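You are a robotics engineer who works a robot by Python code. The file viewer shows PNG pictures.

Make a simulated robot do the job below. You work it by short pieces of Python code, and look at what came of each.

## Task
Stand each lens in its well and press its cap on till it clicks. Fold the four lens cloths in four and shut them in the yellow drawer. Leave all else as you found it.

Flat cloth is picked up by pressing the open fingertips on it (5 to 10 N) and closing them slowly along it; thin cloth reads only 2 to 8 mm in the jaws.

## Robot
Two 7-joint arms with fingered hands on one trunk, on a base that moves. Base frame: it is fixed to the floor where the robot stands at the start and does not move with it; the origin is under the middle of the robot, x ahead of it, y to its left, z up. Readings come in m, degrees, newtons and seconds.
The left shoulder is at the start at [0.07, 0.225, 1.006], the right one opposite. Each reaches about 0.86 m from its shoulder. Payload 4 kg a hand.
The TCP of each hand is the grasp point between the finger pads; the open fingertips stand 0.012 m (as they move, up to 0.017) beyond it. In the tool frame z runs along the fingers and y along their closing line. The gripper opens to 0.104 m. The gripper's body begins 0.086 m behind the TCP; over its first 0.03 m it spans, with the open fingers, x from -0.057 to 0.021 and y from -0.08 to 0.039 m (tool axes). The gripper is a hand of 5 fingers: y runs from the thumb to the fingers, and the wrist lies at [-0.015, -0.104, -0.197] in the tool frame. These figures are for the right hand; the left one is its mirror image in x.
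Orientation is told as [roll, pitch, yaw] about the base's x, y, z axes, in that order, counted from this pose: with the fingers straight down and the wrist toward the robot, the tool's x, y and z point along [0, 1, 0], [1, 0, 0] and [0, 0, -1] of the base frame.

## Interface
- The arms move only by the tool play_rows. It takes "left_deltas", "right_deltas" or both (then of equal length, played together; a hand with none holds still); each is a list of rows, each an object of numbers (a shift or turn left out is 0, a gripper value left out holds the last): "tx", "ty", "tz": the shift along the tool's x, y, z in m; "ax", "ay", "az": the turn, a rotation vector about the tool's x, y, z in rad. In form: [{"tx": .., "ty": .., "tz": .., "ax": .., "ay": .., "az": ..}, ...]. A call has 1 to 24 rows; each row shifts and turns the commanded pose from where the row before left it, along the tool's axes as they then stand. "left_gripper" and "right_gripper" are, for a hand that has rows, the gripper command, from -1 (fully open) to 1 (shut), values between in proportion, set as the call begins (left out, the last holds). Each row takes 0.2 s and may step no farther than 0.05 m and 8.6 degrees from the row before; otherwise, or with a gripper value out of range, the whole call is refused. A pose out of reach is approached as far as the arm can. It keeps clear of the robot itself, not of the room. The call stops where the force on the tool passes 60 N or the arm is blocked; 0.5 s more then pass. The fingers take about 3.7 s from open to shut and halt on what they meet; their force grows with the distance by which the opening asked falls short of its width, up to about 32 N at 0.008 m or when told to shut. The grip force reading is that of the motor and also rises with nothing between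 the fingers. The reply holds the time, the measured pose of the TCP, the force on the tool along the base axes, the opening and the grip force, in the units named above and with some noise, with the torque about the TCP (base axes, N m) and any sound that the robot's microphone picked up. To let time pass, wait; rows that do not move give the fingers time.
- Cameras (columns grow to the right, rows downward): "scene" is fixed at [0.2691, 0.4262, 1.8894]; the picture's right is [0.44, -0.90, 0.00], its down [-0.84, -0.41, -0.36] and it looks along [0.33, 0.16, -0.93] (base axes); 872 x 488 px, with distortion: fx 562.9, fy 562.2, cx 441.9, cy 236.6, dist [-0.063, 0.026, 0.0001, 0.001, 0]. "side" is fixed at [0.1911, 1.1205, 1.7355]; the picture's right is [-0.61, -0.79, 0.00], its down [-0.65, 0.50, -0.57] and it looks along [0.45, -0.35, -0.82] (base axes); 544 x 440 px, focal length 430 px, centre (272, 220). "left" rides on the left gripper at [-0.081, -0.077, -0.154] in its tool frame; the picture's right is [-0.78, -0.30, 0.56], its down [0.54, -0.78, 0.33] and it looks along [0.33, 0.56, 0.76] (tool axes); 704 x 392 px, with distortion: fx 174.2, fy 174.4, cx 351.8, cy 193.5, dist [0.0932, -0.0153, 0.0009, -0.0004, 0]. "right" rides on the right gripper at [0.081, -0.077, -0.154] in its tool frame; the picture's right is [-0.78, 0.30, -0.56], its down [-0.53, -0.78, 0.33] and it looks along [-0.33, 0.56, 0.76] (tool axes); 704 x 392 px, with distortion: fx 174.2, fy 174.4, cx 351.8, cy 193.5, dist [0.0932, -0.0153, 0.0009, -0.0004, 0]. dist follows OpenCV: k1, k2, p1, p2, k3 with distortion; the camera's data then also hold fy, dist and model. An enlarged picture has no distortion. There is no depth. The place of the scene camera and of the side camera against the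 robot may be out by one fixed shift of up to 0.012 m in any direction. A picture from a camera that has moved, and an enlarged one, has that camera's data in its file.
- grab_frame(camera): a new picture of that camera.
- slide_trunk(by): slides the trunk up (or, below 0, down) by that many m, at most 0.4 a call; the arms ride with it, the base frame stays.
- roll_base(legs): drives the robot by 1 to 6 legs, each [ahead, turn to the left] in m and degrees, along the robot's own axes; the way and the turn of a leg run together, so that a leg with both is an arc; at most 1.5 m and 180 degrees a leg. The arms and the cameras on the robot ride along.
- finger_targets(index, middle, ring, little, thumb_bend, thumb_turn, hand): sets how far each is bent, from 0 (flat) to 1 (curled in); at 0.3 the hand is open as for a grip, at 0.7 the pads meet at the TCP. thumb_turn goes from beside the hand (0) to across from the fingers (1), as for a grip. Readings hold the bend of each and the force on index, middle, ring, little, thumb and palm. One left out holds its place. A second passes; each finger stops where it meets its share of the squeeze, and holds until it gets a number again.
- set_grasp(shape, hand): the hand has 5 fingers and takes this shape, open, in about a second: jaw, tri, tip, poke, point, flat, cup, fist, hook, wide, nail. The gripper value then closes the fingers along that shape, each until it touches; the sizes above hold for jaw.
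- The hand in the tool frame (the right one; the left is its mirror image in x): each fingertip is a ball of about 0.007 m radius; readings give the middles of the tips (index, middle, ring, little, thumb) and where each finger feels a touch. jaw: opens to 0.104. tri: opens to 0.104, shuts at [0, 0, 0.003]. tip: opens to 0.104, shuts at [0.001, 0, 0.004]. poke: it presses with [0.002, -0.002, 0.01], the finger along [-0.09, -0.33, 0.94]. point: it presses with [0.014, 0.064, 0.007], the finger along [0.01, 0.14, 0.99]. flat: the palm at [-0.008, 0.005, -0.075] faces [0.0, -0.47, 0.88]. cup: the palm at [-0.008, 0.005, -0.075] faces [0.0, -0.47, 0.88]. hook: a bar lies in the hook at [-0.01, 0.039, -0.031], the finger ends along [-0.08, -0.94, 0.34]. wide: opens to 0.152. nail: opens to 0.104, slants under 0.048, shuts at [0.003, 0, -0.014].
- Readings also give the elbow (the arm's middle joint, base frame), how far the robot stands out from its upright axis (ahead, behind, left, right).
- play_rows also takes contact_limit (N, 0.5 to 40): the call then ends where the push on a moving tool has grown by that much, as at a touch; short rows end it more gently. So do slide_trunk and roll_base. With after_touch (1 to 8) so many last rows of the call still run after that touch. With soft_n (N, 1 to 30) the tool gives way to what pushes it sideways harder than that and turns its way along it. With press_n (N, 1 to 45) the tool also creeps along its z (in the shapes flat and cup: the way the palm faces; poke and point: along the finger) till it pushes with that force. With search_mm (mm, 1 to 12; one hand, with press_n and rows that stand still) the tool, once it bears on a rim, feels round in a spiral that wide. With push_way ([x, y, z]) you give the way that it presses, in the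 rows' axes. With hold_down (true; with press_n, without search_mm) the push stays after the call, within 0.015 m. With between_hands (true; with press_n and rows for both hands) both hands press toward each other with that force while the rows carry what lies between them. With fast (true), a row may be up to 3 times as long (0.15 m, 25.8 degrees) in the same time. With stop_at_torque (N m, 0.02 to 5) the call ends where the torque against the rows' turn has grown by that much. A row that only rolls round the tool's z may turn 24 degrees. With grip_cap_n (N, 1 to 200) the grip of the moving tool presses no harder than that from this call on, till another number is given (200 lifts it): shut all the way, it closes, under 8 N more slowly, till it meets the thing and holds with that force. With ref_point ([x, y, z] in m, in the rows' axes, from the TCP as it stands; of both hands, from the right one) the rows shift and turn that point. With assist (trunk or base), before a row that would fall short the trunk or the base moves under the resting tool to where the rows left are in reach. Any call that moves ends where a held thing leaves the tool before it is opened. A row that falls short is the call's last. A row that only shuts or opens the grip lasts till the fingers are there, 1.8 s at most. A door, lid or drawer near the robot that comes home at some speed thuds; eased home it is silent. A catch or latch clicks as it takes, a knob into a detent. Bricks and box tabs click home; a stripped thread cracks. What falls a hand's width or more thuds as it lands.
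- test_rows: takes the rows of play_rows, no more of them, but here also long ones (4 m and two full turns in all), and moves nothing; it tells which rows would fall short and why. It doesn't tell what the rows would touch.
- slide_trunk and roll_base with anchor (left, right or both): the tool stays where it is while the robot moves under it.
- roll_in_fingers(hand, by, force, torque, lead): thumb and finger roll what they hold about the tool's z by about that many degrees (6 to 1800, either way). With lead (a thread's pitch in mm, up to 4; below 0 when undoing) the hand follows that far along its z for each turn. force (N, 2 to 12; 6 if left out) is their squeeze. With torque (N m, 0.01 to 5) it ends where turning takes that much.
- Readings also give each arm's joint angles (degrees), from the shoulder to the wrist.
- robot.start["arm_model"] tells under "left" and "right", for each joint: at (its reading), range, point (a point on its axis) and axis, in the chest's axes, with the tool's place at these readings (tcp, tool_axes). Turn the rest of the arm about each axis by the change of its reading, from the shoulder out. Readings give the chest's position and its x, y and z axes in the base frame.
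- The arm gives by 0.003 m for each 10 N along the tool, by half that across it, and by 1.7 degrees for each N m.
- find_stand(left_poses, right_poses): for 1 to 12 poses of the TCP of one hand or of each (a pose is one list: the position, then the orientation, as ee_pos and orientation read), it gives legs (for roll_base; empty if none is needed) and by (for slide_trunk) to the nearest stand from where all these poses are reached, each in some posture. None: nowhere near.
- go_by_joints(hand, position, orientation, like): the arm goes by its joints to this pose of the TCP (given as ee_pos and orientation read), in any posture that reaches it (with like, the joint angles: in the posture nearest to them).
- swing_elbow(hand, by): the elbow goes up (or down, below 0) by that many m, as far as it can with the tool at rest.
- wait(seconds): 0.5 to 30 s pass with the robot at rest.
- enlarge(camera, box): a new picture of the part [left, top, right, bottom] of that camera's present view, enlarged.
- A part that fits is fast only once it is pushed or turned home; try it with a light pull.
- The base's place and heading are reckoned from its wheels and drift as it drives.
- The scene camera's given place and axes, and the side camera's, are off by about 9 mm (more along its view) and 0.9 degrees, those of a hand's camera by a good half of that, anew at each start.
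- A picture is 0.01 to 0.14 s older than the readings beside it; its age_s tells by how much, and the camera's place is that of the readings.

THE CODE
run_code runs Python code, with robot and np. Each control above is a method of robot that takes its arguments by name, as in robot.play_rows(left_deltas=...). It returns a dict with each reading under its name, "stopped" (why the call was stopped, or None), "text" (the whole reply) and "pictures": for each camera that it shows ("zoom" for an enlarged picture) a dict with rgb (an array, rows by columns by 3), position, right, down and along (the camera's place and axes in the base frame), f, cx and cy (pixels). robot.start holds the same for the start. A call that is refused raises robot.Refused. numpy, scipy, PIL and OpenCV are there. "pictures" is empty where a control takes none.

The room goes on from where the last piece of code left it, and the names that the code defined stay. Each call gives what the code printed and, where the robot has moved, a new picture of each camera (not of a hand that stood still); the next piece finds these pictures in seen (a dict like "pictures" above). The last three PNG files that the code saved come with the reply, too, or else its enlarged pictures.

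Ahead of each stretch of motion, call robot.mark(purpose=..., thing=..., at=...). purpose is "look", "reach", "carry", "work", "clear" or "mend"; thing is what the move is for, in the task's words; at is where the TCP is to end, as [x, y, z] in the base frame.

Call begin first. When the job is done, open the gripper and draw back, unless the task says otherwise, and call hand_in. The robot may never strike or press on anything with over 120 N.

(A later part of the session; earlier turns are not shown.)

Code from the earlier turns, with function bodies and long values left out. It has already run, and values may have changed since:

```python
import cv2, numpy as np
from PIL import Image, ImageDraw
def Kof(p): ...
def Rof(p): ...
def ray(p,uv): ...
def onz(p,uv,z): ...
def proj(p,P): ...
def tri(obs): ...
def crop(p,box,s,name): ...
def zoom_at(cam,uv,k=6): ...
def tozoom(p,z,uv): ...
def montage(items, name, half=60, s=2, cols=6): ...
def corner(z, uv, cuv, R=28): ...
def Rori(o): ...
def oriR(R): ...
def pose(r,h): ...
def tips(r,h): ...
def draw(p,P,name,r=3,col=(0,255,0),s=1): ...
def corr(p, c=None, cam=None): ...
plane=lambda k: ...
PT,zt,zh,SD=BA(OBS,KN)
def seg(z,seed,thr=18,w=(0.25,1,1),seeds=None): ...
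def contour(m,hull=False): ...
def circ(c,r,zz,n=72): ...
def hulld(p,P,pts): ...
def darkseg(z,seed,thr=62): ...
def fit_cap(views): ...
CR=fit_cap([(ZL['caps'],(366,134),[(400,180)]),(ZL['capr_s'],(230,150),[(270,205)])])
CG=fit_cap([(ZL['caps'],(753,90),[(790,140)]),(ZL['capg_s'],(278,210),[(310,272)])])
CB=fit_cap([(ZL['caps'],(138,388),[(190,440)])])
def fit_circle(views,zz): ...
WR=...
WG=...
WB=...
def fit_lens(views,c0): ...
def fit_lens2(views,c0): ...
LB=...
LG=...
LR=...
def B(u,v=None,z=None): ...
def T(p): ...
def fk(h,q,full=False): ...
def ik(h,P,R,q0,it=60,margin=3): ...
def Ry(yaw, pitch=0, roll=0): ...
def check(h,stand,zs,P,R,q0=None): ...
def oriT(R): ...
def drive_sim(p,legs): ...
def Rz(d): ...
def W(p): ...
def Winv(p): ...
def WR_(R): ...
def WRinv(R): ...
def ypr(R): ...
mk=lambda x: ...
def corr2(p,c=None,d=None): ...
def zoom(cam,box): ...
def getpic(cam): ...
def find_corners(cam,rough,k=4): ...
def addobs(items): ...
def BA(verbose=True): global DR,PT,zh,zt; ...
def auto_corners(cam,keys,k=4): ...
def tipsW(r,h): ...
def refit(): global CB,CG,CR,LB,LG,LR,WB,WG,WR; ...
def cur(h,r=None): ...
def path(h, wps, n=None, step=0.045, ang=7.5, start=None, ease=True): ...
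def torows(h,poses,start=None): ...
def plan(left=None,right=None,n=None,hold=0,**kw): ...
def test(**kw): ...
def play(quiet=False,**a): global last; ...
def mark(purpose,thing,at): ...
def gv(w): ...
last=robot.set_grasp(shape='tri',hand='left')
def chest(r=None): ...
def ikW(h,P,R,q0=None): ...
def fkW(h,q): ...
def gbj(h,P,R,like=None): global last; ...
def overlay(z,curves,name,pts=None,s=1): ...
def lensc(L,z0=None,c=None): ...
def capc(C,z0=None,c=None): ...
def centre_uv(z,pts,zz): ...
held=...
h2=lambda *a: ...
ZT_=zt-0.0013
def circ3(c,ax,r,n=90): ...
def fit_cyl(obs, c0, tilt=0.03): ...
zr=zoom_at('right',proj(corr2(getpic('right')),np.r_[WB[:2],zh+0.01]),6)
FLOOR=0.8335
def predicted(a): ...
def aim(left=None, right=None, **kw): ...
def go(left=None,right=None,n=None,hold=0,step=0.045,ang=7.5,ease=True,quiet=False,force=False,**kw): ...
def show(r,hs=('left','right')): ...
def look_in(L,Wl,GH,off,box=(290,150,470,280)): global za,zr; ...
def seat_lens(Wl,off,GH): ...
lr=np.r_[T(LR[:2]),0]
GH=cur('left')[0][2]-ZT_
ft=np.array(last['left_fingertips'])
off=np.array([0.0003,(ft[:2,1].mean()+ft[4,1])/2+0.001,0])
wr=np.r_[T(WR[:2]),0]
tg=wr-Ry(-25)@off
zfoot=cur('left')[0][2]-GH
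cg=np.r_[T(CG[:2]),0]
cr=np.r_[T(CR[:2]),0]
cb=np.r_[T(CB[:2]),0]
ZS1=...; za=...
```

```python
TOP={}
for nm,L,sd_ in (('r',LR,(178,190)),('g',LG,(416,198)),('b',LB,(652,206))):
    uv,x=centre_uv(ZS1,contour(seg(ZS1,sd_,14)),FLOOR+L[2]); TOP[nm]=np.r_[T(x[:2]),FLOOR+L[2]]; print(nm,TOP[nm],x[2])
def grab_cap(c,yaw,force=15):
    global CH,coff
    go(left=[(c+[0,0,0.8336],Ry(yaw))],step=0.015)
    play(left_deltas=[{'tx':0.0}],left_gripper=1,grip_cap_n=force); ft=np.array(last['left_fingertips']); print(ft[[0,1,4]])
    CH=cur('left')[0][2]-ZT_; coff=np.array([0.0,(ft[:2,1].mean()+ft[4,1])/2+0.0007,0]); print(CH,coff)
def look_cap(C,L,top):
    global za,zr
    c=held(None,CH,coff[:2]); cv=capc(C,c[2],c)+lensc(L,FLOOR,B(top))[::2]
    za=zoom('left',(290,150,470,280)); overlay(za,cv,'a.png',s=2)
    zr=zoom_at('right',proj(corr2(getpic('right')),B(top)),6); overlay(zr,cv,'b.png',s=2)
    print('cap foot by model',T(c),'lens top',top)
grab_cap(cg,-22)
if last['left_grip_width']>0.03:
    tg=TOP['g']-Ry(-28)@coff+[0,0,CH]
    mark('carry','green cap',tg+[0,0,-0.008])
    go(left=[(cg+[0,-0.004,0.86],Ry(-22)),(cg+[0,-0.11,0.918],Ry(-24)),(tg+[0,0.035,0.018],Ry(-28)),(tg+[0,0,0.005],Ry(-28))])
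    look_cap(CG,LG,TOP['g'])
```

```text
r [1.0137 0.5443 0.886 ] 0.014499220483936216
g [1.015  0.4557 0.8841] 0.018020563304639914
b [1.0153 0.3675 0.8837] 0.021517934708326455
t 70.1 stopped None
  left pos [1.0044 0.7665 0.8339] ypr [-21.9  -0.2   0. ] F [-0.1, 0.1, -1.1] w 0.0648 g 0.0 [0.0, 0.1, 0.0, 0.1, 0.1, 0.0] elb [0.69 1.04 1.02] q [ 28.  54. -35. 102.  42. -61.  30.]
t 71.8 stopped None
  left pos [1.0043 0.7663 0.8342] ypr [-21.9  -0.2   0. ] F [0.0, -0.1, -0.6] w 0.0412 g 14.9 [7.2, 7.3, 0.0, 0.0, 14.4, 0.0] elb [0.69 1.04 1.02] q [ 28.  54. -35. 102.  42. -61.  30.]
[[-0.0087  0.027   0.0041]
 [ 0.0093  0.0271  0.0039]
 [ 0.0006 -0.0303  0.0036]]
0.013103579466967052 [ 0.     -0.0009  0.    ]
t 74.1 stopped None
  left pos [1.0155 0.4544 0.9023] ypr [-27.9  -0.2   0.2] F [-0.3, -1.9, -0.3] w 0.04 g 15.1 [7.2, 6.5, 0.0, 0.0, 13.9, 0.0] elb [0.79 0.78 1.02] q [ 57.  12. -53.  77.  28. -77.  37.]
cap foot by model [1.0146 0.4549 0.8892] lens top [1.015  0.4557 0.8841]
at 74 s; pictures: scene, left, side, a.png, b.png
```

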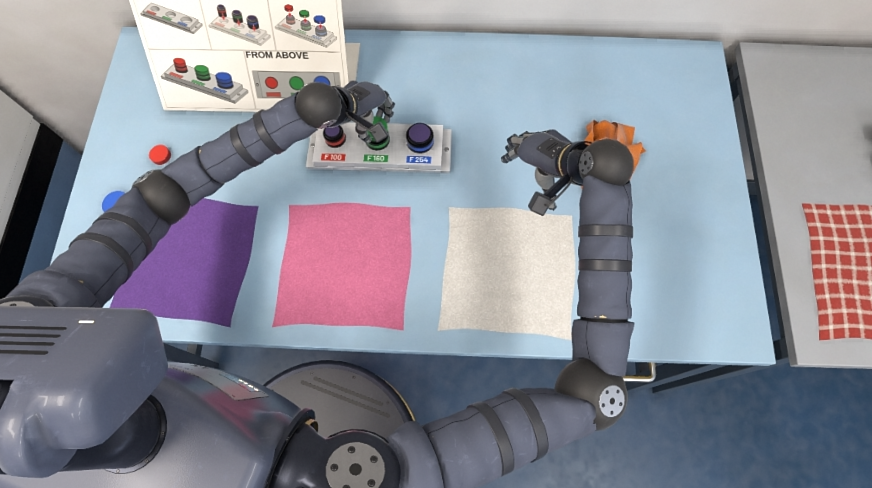

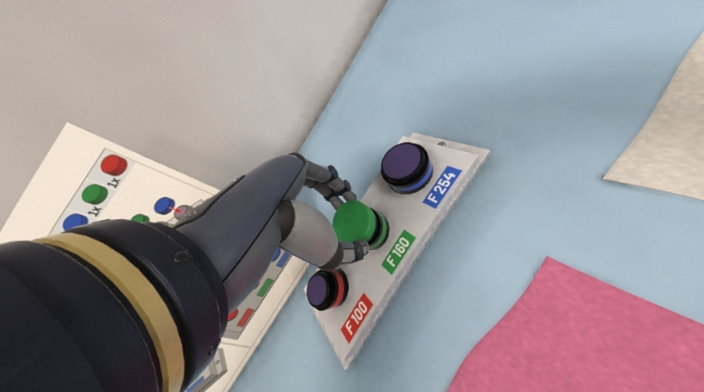

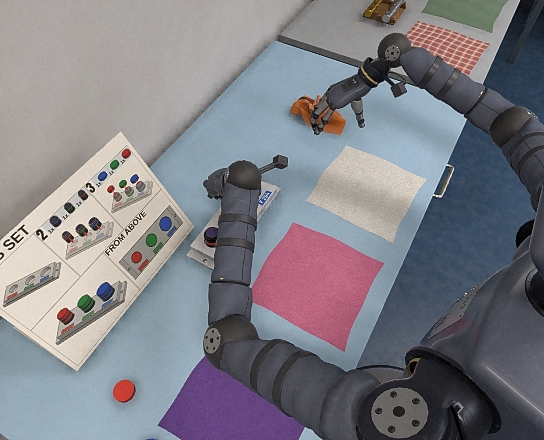

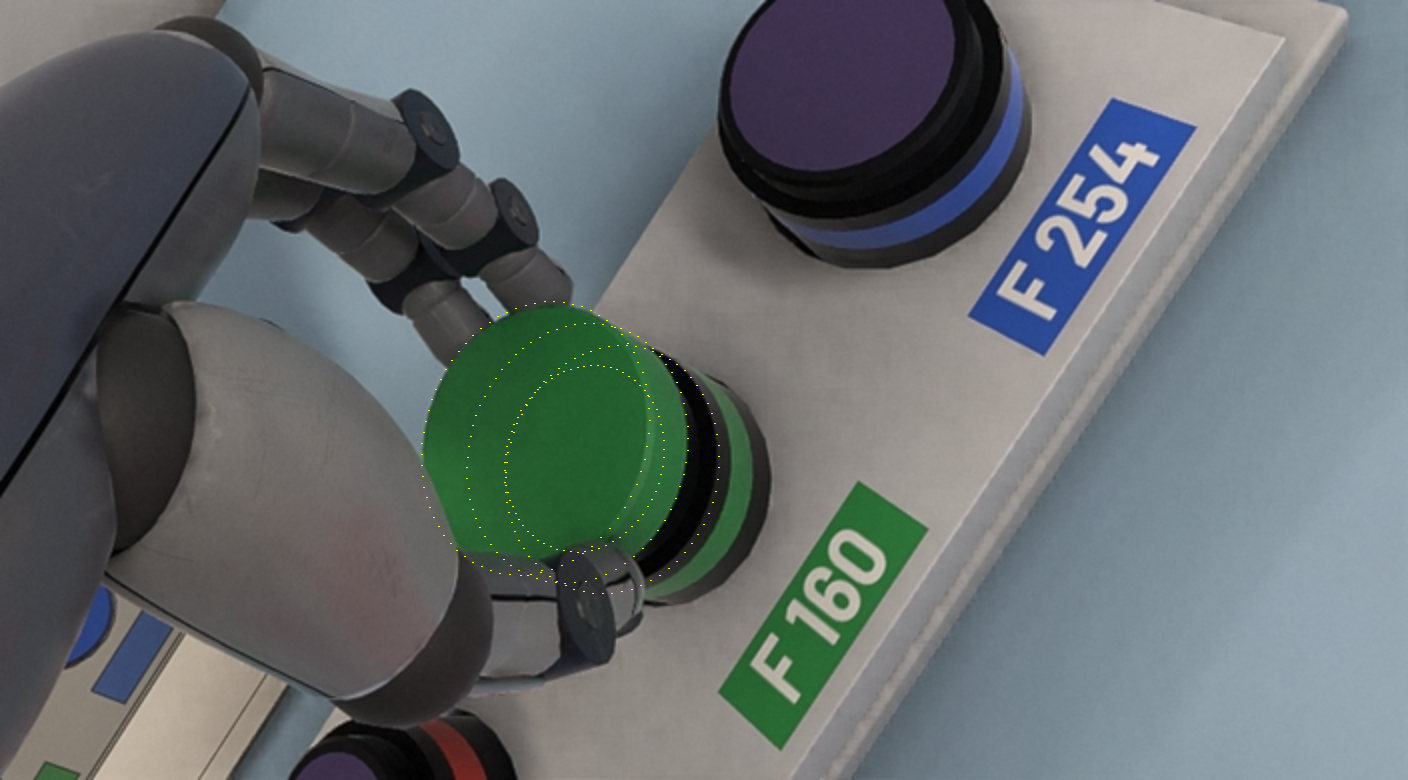

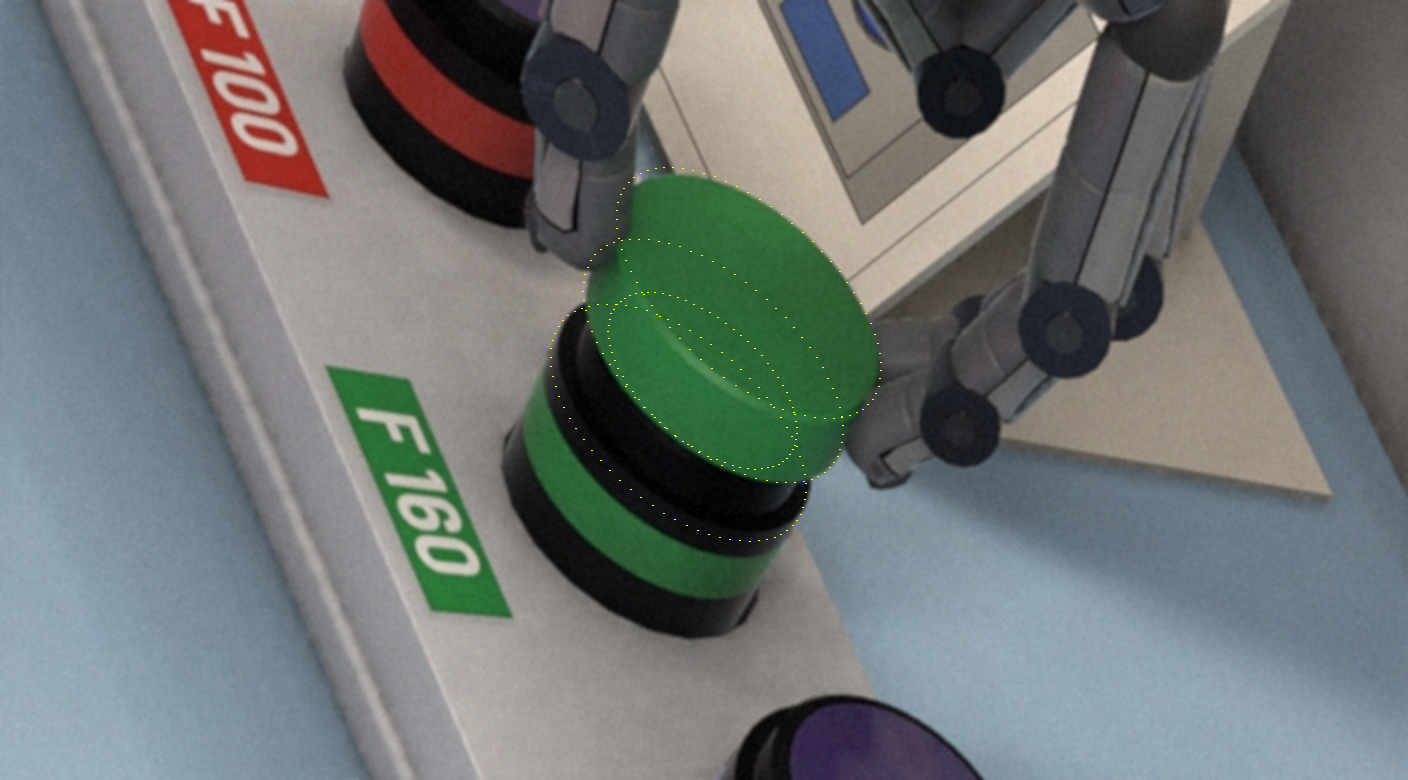

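```python
def lower_cap(top,dxy=(0,0)):
    p,R=cur('left'); d=np.r_[top[:2]-(p+R@[coff[0],coff[1],0])[:2]+dxy,0]; D=p[2]-CH-(top[2]-0.011)
    rows=torows('left',[(p+d+[0,0,-z],R) for z in np.linspace(0,D,7)[1:]])
    play(left_deltas=rows,contact_limit=6); print('cap foot below the lens top',top[2]-(cur('left')[0][2]-CH))
mark('work','green cap',TOP['g']+[0,0,CH-0.009])
lower_cap(TOP['g'])
zr=zoom_at('right',proj(corr2(getpic('right')),B(TOP['g'])),6)
```

```text
t 76.1 stopped stopped in row 6 (left hand): the force on the tool changed by as much as was asked; the commanded pose now lies on the row's line, as far along as the tool got
  left pos [1.016  0.4558 0.8911] ypr [-27.9  -0.1   0.1] F [-0.7, -1.9, 2.5] w 0.0403 g 15.5 [7.8, 7.2, 0.1, 0.1, 14.9, 0.1] elb [0.79 0.79 1.02] q [ 56.  12. -53.  76.  27. -76.  37.]
  | stopped in row 6 (left hand): the force on the tool changed by as much as was asked; the commanded pose now lies on the row's line, as far along as the tool got
cap foot below the lens top 0.006056145510488942
at 76 s; pictures: scene, left, side, 204_zoom.png
```

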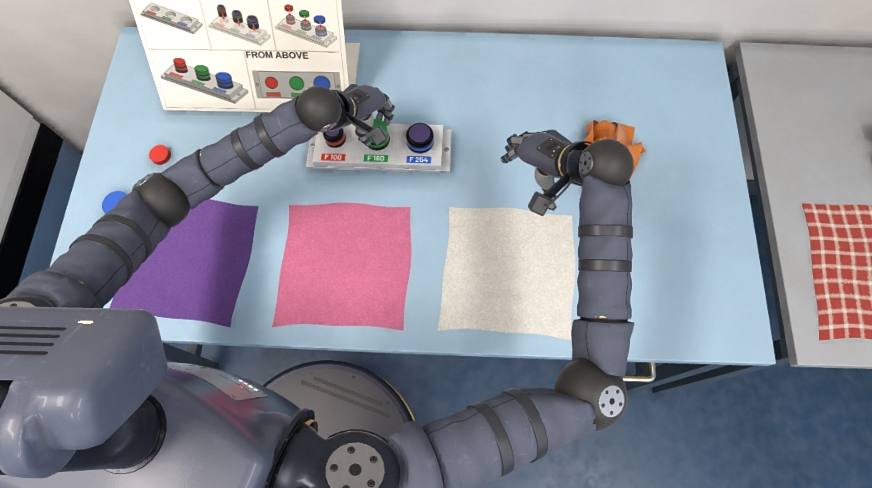

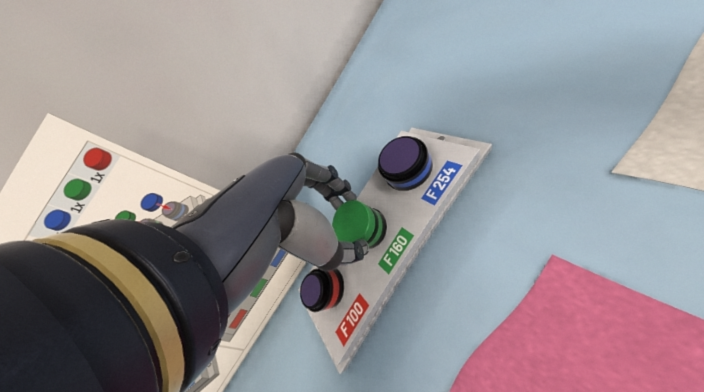

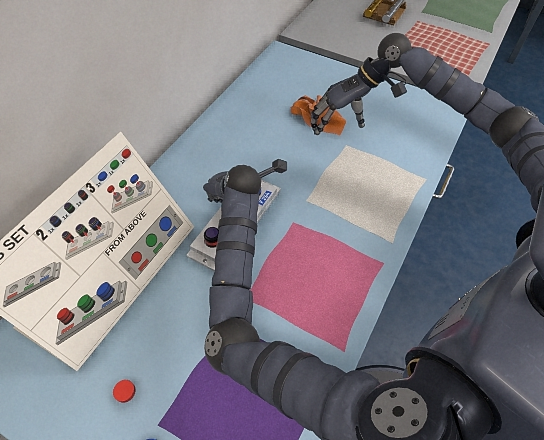

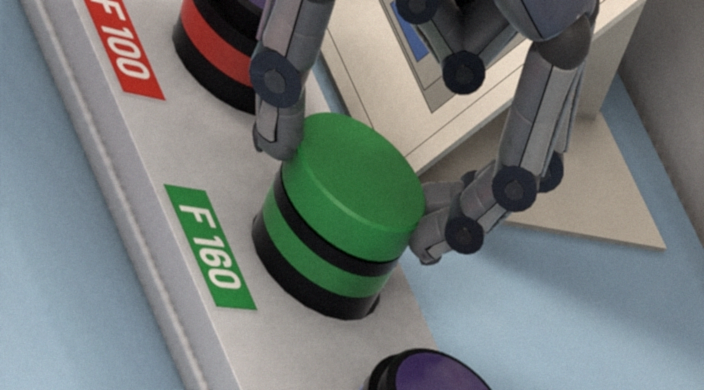

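```python
play(left_deltas=[{'tx':0.0}]*6,left_gripper=1,grip_cap_n=28,press_n=18); print(last['left_fingertips'],TOP['g'][2]-(cur('left')[0][2]-CH)); print(last['text'][-400:])
zr=zoom_at('right',proj(corr2(getpic('right')),B(TOP['g'])),6)
```

```text
t 77.6 stopped None
  left pos [1.0158 0.4555 0.8874] ypr [-27.9   0.7  -0.1] F [-0.1, -0.8, 15.7] w 0.036 g 27.3 [14.5, 15.5, 0.1, 0.0, 29.0, 0.0] elb [0.79 0.79 1.01] q [ 55.  12. -53.  76.  26. -74.  37.]
  | heard: snap
[[-0.0088, 0.0256, 0.0036], [0.0084, 0.0269, 0.004], [0.0248, -0.0051, -0.0653], [0.0372, -0.0053, -0.0698], [-0.0012, -0.0295, 0.0028]] 0.009756145510488978
.8, -45.1, 77.8, 89.3, -77.5, -38.7]
right_elbow: [0.407, 0.276, 1.095]
left joints allow a turn about the tool's z of: [80.0, -80.0]
trunk travel left (down, up): [-0.687, 0.253]
robot x, y, heading: [0.0919, 0.7161, 5.0]
stands out: [0.73, 0.27, 0.36, 0.54]
chest position: [0.0903, 0.7156, 1.1916]
chest axes: [[0.9967, 0.0817, 0.0025], [-0.0817, 0.9967, 0.0], [-0.0025, -0.0002, 1.0]]
heard: snap
at 78 s; pictures: scene, left, side, 208_zoom.png
```

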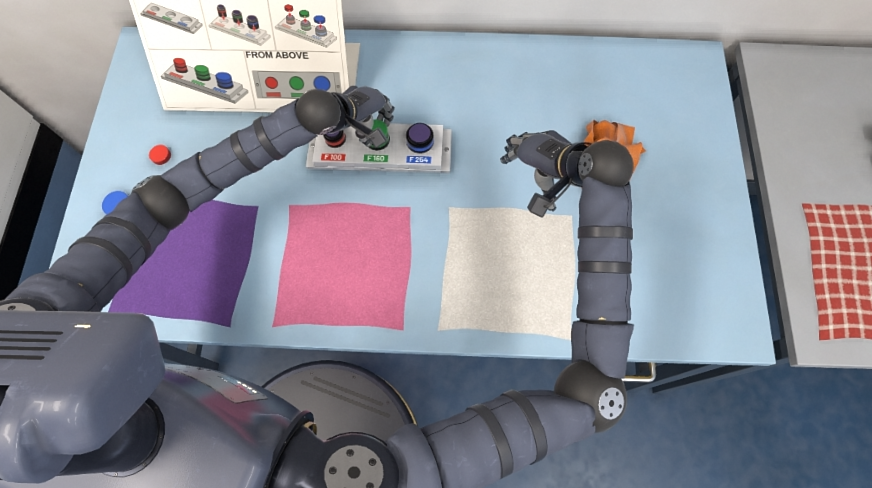

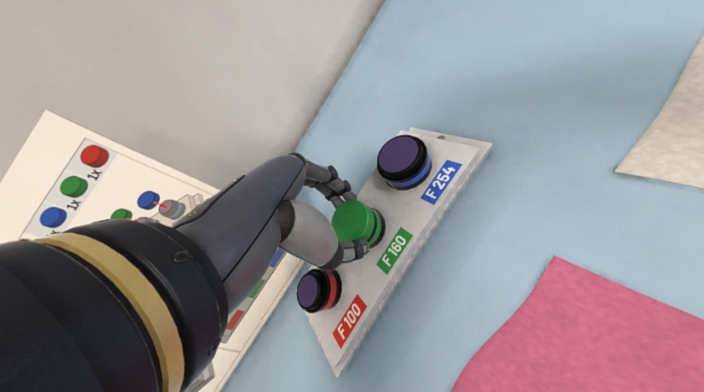

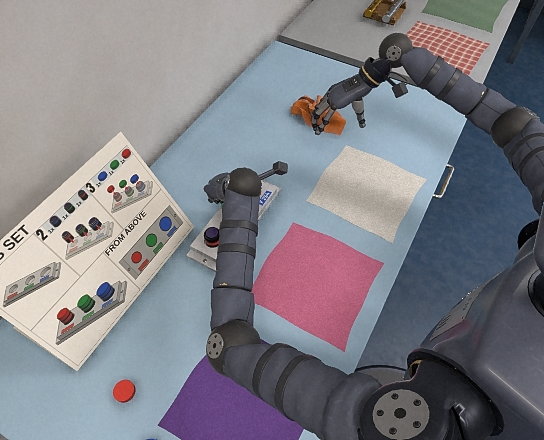

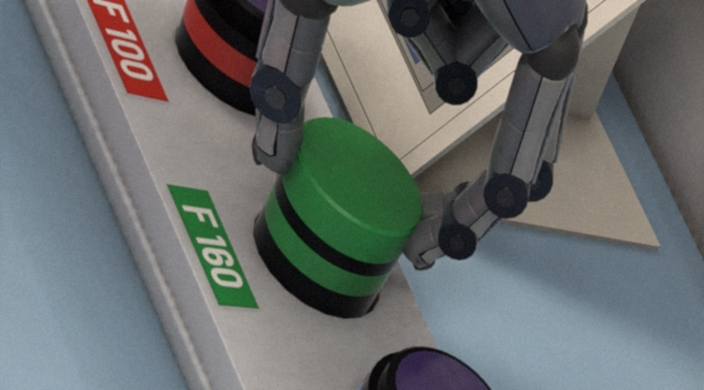

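```python
def pull_check(top):
    global zA,zB
    uv=proj(corr2(getpic('right')),B(top)); zA=zoom_at('right',uv,6)
    p,R=cur('left')
    go(left=[(p+[0,0,0.0045],R)],n=2)
    zB=zoom_at('right',uv,6)
    M=Image.new('RGB',(1200,700)); 
    for i,z in enumerate((zA,zB)): M.paste(Image.fromarray(z['rgb']).crop((200,30,500,380)).resize((600,700),Image.BICUBIC),(600*i,0))
    M.save('a.png'); return p,R
p_seat,R_seat=pull_check(TOP['g'])
```

```text
t 78.3 stopped None
  left pos [1.0149 0.456  0.8896] ypr [-27.9  -0.2   0.1] F [0.1, -0.9, -5.2] w 0.035 g 28.1 [13.9, 14.5, 0.1, 0.0, 27.7, 0.1] elb [0.79 0.79 1.02] q [ 56.  12. -52.  76.  27. -76.  37.]
at 78 s; pictures: scene, side, a.png
```

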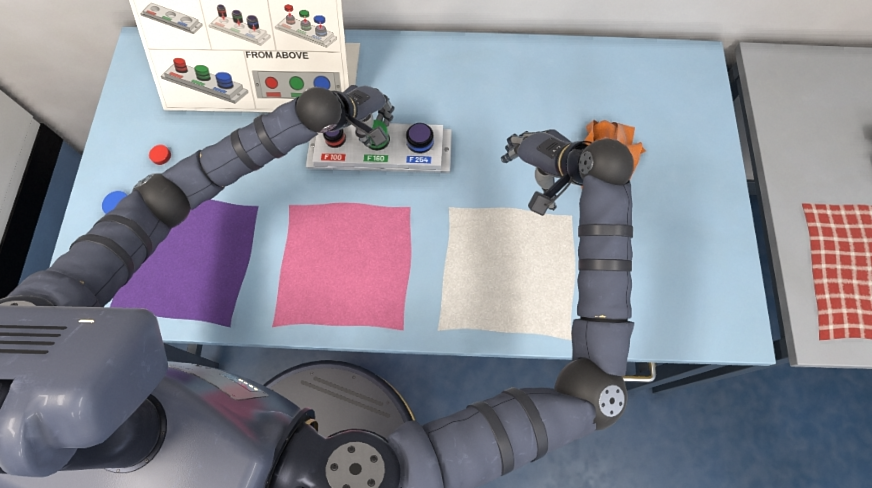

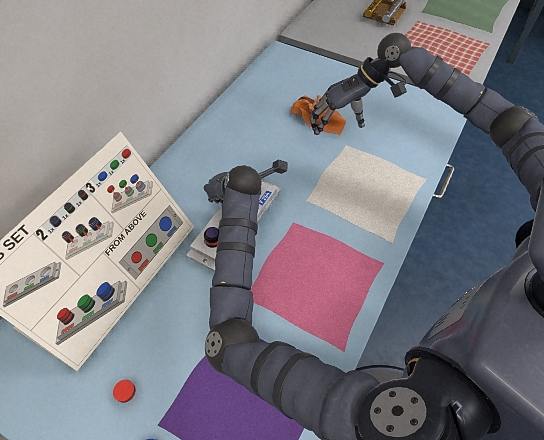

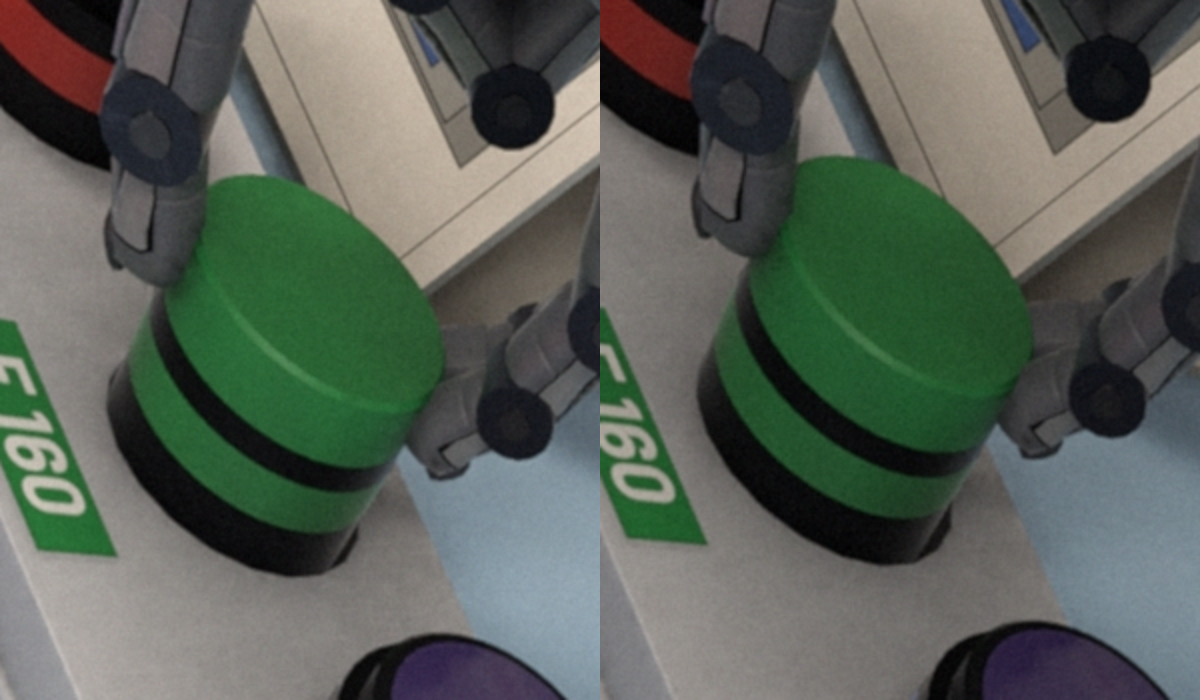

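```python
p,R=cur('left'); mark('clear','green cap',p+[0,0,0.025])
play(left_deltas=[{'tx':0.0}],left_gripper=gv(0.064))
mark('reach','red cap',cr+[0,0,0.834])
go(left=[(p+[0,0,0.024],R),(p+[-0.008,0.06,0.034],R),(cr+[0,-0.06,0.89],Ry(-20)),(cr+[0,0,0.858],Ry(-20))])
za=zoom('left',[290,150,470,290]); overlay(za,capc(CR),'a.png',tipsW(last,'left')[[0,1,4]],s=1)
```

```text
t 79.9 stopped None
  left pos [1.0155 0.4553 0.892 ] ypr [-27.9  -0.1   0.1] F [0.2, 0.0, -1.8] w 0.0635 g 0.0 [0.0, 0.0, 0.0, 0.1, 0.0, 0.0] elb [0.79 0.78 1.02] q [ 56.  12. -52.  76.  27. -76.  37.]
t 83.1 stopped None
  left pos [0.9778 0.9244 0.8582] ypr [-20.1  -0.2  -0.3] F [-1.6, -1.2, -1.4] w 0.0635 g 0.1 [0.0, 0.1, 0.1, 0.0, 0.0, 0.0] elb [0.63 1.12 1.15] q [  6.  84. -25. 103.  66. -38.  22.]
at 83 s; pictures: scene, left, side, a.png
```

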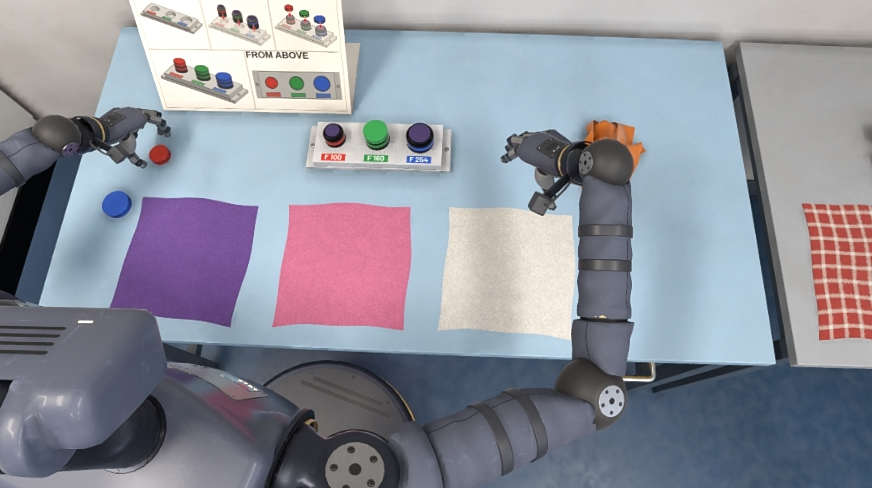

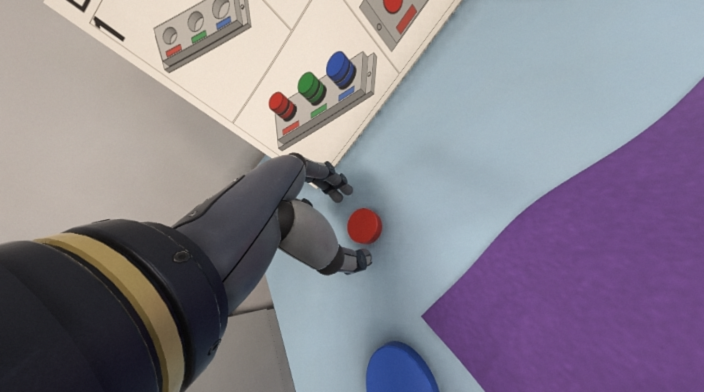

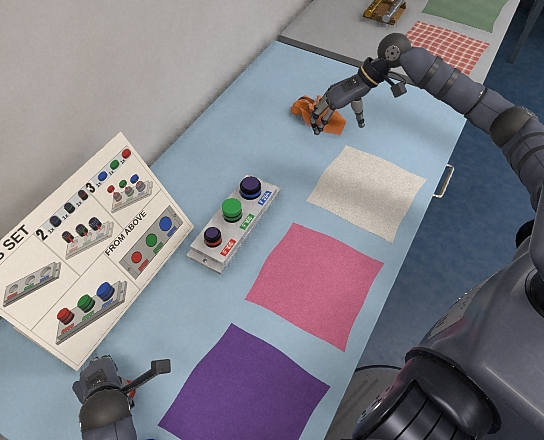

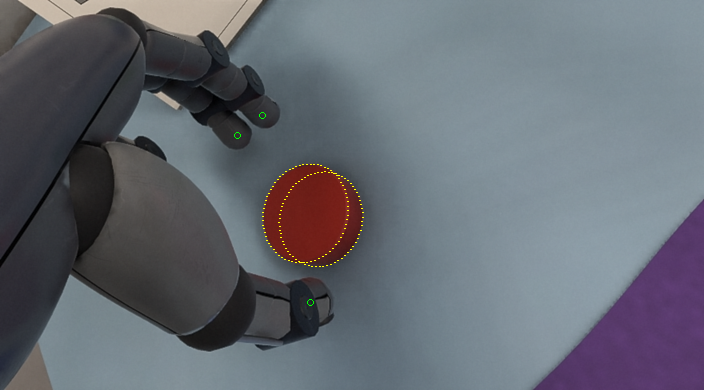

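```python
grab_cap(cr,-20)
if last['left_grip_width']>0.025:
    tg=TOP['r']-Ry(-24)@coff+[0,0,CH]
    mark('carry','red cap',tg+[0,0,-0.008])
    go(left=[(cr+[0,-0.004,0.858],Ry(-20)),(cr+[0.012,-0.14,0.91],Ry(-22)),(tg+[0,0.035,0.018],Ry(-24)),(tg+[0,0,0.005],Ry(-24))])
    look_cap(CR,LR,TOP['r'])
```

```text
t 84.1 stopped None
  left pos [0.9779 0.9239 0.833 ] ypr [-20.1  -0.    0.4] F [-1.1, -2.0, -0.1] w 0.0635 g 0.1 [0.0, 0.0, 0.0, 0.0, 0.1, 0.0] elb [0.63 1.12 1.13] q [  6.  80. -26. 102.  62. -37.  23.]
t 86.0 stopped None
  left pos [0.978  0.924  0.8334] ypr [-20.1   0.1   0.4] F [-1.2, -2.1, -0.1] w 0.0338 g 11.3 [4.0, 6.0, 0.1, 0.0, 9.9, 0.0] elb [0.63 1.12 1.13] q [  6.  80. -26. 102.  62. -37.  23.]
[[-0.0088  0.022   0.0038]
 [ 0.009   0.0221  0.0041]
 [-0.001  -0.0281  0.0033]]
0.01230357946696703 [ 0.     -0.0023  0.    ]
t 88.7 stopped None
  left pos [1.0162 0.544  0.9034] ypr [-23.9   0.3  -0.1] F [-1.1, 0.4, -1.0] w 0.0332 g 15.1 [5.6, 8.5, 0.1, 0.0, 13.9, 0.0] elb [0.78 0.86 1.  ] q [ 50.  23. -47.  90.  28. -80.  37.]
cap foot by model [1.0142 0.5448 0.8911] lens top [1.0137 0.5443 0.886 ]
at 89 s; pictures: scene, left, side, a.png, b.png
```

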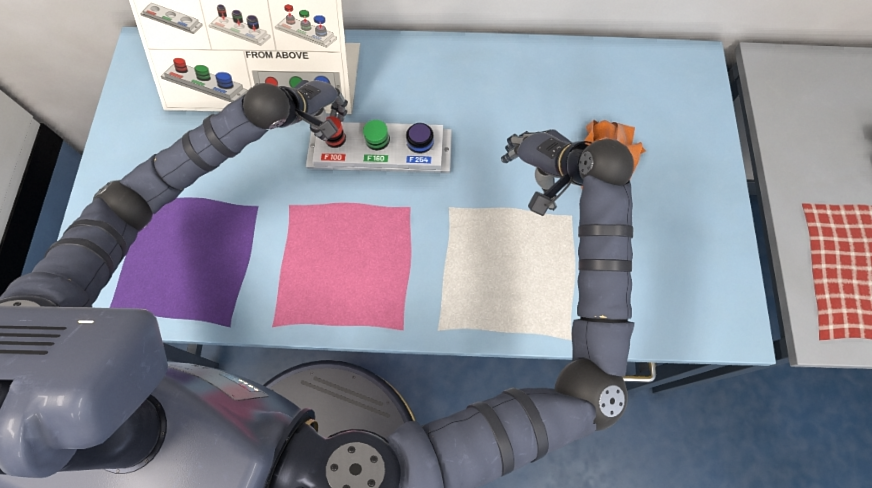

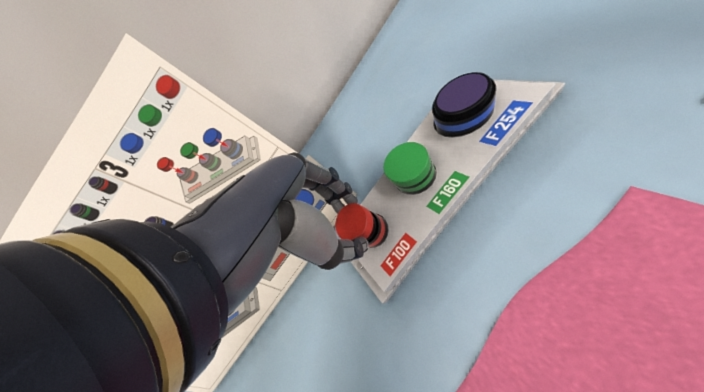

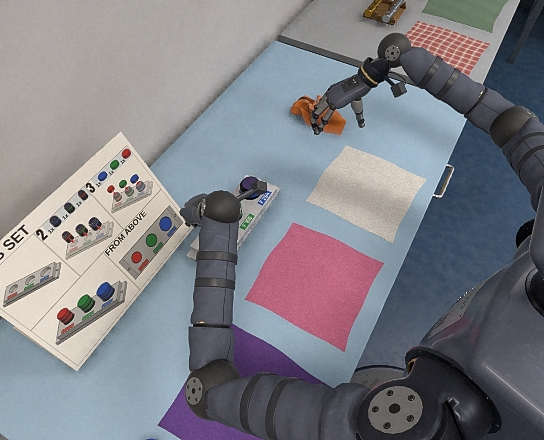

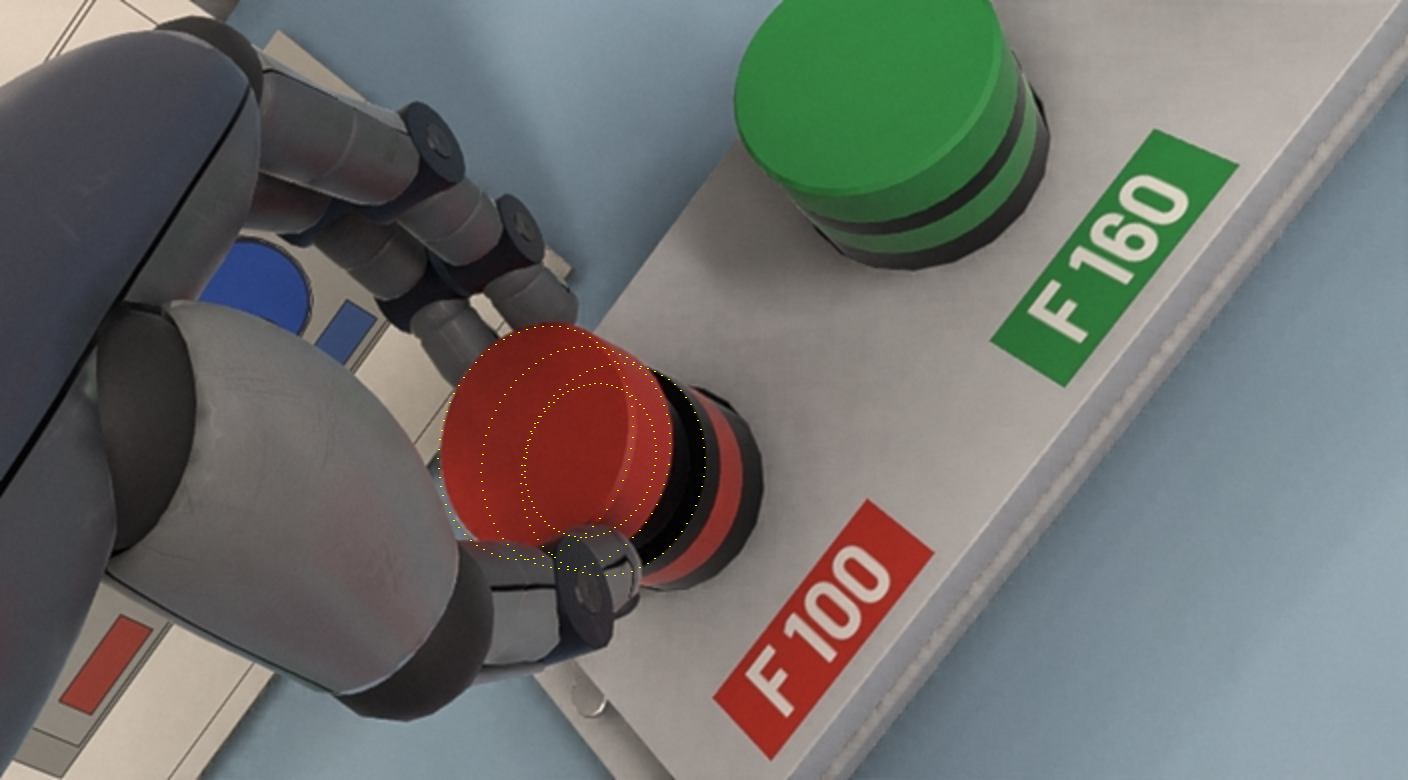

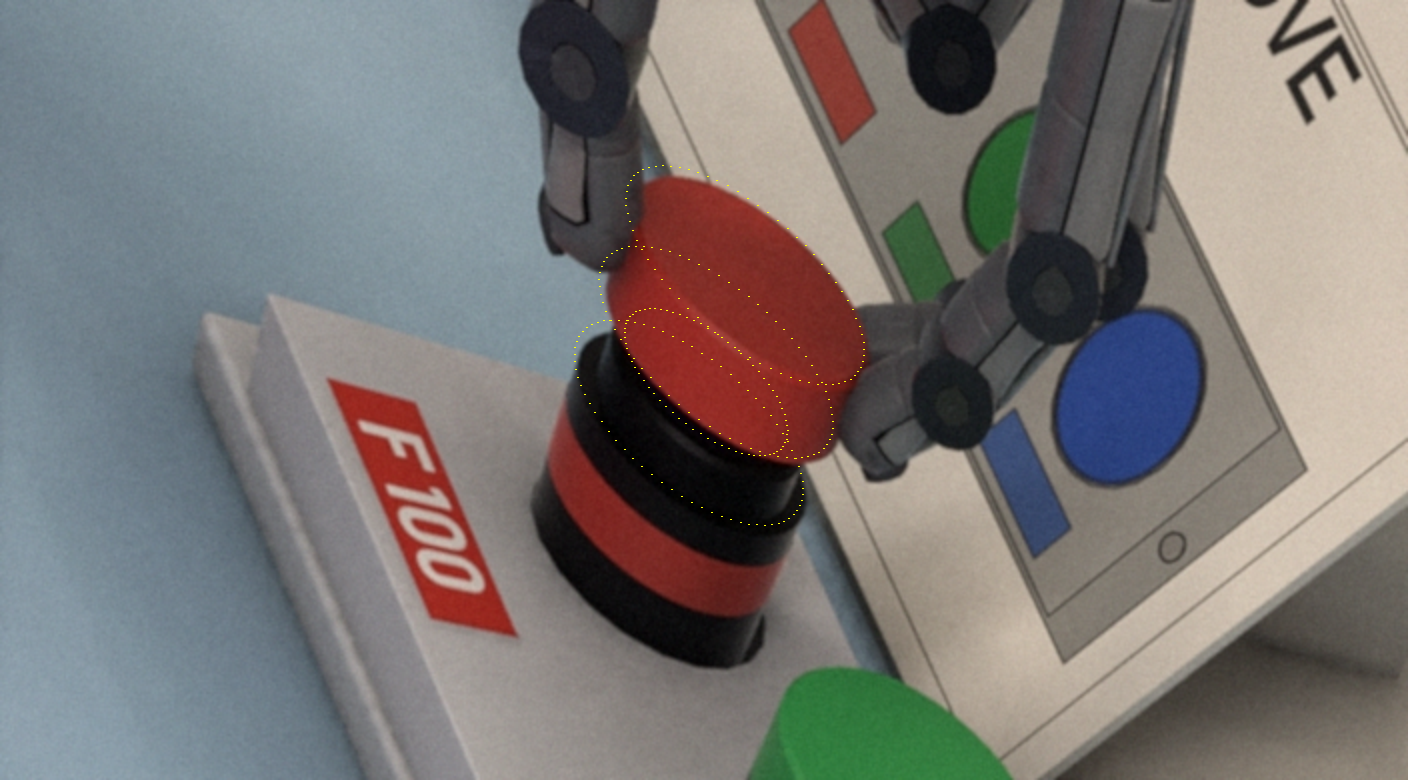

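```python
def fit_cap_on(name,top):
    mark('work',name,top+[0,0,CH-0.009])
    lower_cap(top)
    depth=top[2]-(cur('left')[0][2]-CH)
    if depth<0.0035: print('caught on the rim?'); return False
    r=play(left_deltas=[{'tx':0.0}]*6,left_gripper=1,grip_cap_n=28,press_n=18); print('depth',top[2]-(cur('left')[0][2]-CH))
    if 'snap' not in r['text'] and 'click' not in r['text']: return False
    pull_check(top); return True
ok=fit_cap_on('red cap',TOP['r']); print(ok)
```

```text
t 90.2 stopped None
  left pos [1.0159 0.5429 0.8895] ypr [-23.9   0.5  -0.1] F [0.0, 0.1, 3.0] w 0.0332 g 14.7 [5.5, 8.5, 0.0, 0.0, 13.8, 0.1] elb [0.78 0.86 1.  ] q [ 49.  24. -48.  90.  28. -78.  38.]
cap foot below the lens top 0.008786529552631483
t 91.9 stopped None
  left pos [1.0159 0.5421 0.8858] ypr [-24.    0.8   0. ] F [-0.8, -0.6, 15.8] w 0.0304 g 28.2 [12.5, 15.1, 0.0, 0.1, 30.4, 0.0] elb [0.78 0.86 1.  ] q [ 49.  23. -48.  89.  27. -77.  38.]
  | heard: snap
depth 0.012486529552631409
t 92.8 stopped None
  left pos [1.0166 0.5421 0.889 ] ypr [-24.    0.3  -0.2] F [0.1, -2.2, -0.3] w 0.0295 g 27.6 [12.8, 14.2, 0.0, 0.0, 27.2, 0.1] elb [0.78 0.86 1.  ] q [ 49.  24. -48.  90.  28. -78.  38.]
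True
at 93 s; pictures: scene, left, side, a.png
```

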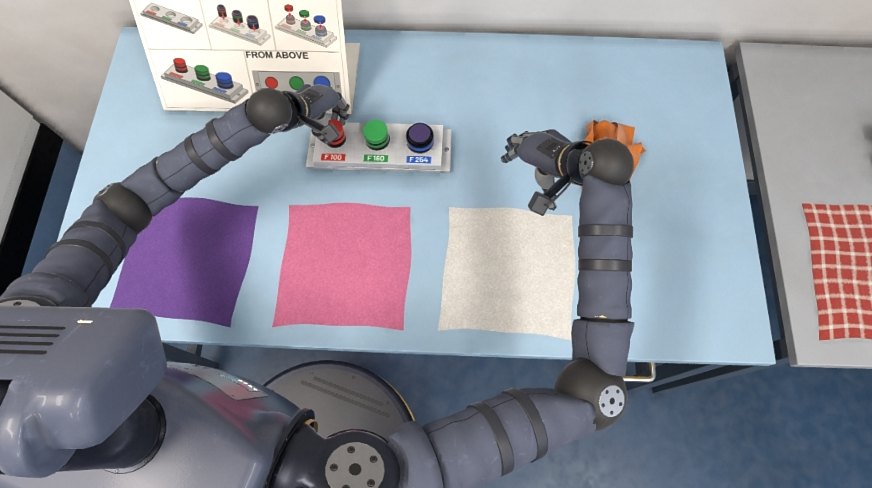

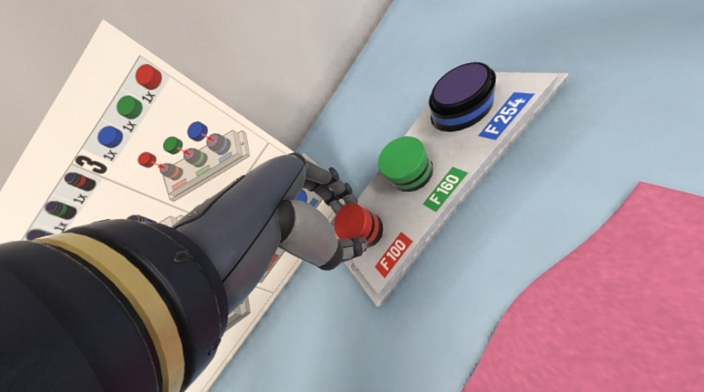

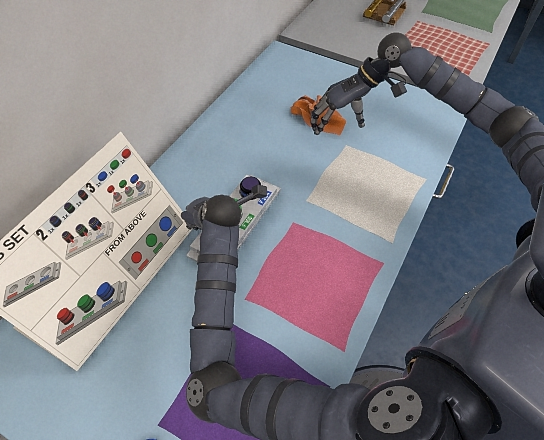

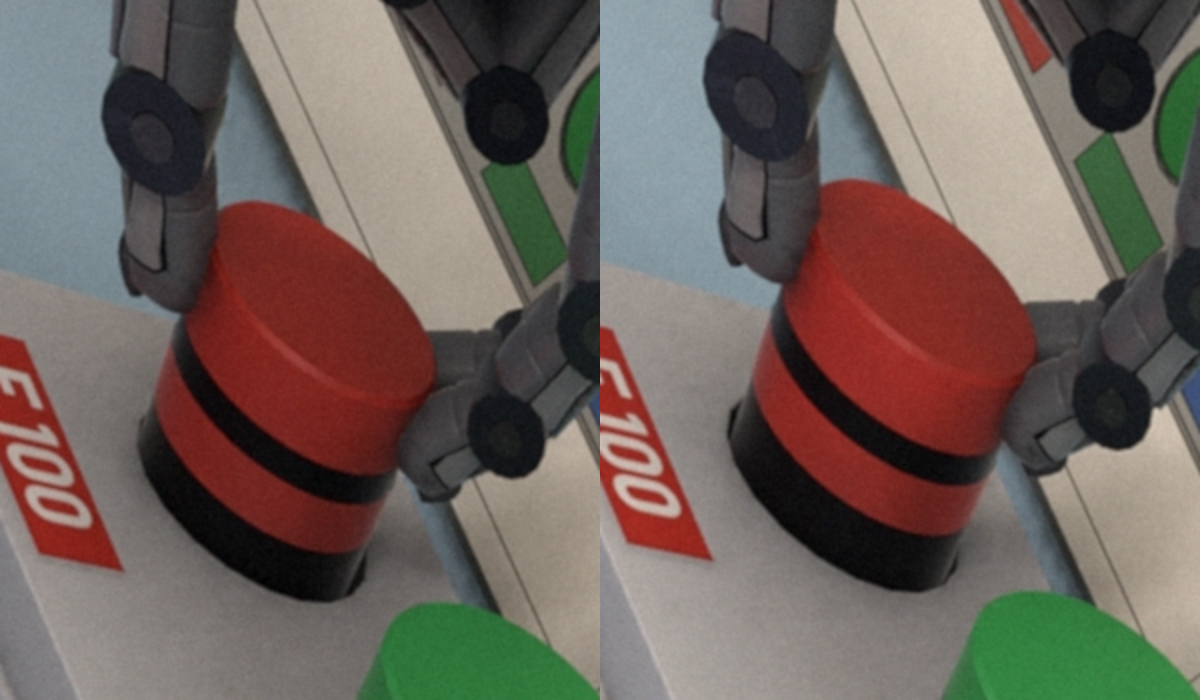

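```python
p,R=cur('left'); mark('clear','red cap',p+[0,0,0.025])
play(left_deltas=[{'tx':0.0}],left_gripper=gv(0.072))
mark('reach','blue cap',cb+[0,0,0.834])
go(left=[(p+[0,0,0.022],R),(p+[-0.015,0.06,0.03],R),(cb+[0.02,-0.06,0.885],Ry(-20)),(cb+[0,0,0.858],Ry(-20))])
za=zoom('left',[290,150,470,290]); overlay(za,capc(CB),'c.png',tipsW(last,'left')[[0,1,4]],s=1)
grab_cap(cb,-20)
if last['left_grip_width']>0.035:
    tg=TOP['b']-Ry(-35)@coff+[0,0,CH]
    mark('carry','blue cap',tg+[0,0,-0.008])
    go(left=[(cb+[0.002,-0.004,0.858],Ry(-20)),((0.93,0.72,0.92),Ry(-26)),(tg+[-0.015,0.04,0.026],Ry(-34)),(tg+[0,0,0.005],Ry(-35))])
    look_cap(CB,LB,TOP['b'])
```

```text
t 94.7 stopped None
  left pos [1.0167 0.5418 0.8905] ypr [-24.    0.4  -0.2] F [0.2, -1.4, -1.0] w 0.0725 g 0.1 [0.0, 0.0, 0.1, 0.1, 0.0, 0.0] elb [0.78 0.86 1.  ] q [ 49.  23. -48.  90.  28. -78.  38.]
t 97.8 stopped None
  left pos [0.8596 0.9902 0.8581] ypr [-19.8  -0.2   0. ] F [-1.3, -1.2, -0.9] w 0.0725 g 0.0 [0.0, 0.0, 0.0, 0.0, 0.0, 0.0] elb [0.58 1.13 1.29] q [ 17. 111. -64. 118.  31.  -8.  66.]
t 98.8 stopped None
  left pos [0.8598 0.9899 0.8328] ypr [-19.8  -0.2   0.1] F [-0.2, -0.3, -1.3] w 0.0725 g 0.1 [0.0, 0.4, 0.0, 0.1, 0.0, 0.0] elb [0.59 1.13 1.26] q [ 22. 106. -70. 116.  28.  -9.  67.]
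t 100.5 stopped None
  left pos [0.8599 0.9895 0.8328] ypr [-19.8  -0.2   0.1] F [-0.2, -0.3, -1.7] w 0.0471 g 15.0 [7.1, 7.8, 0.0, 0.0, 15.0, 0.0] elb [0.59 1.13 1.26] q [ 22. 106. -70. 116.  28. -10.  67.]
[[-0.0088  0.0296  0.0041]
 [ 0.0092  0.0301  0.0036]
 [ 0.0002 -0.0343  0.003 ]]
0.011703579466966985 [ 0.     -0.0015  0.    ]
t 104.7 stopped None
  left pos [1.0156 0.367  0.8995] ypr [-35.   -0.    0.3] F [-0.6, -0.7, -0.1] w 0.0465 g 15.4 [7.3, 7.9, 0.0, 0.1, 15.0, 0.1] elb [0.79 0.71 1.05] q [ 63.  -2. -55.  57.  29. -68.  30.]
cap foot by model [1.0144 0.3679 0.8878] lens top [1.0153 0.3675 0.8837]
at 105 s; pictures: scene, left, side, c.png, a.png, b.png
```

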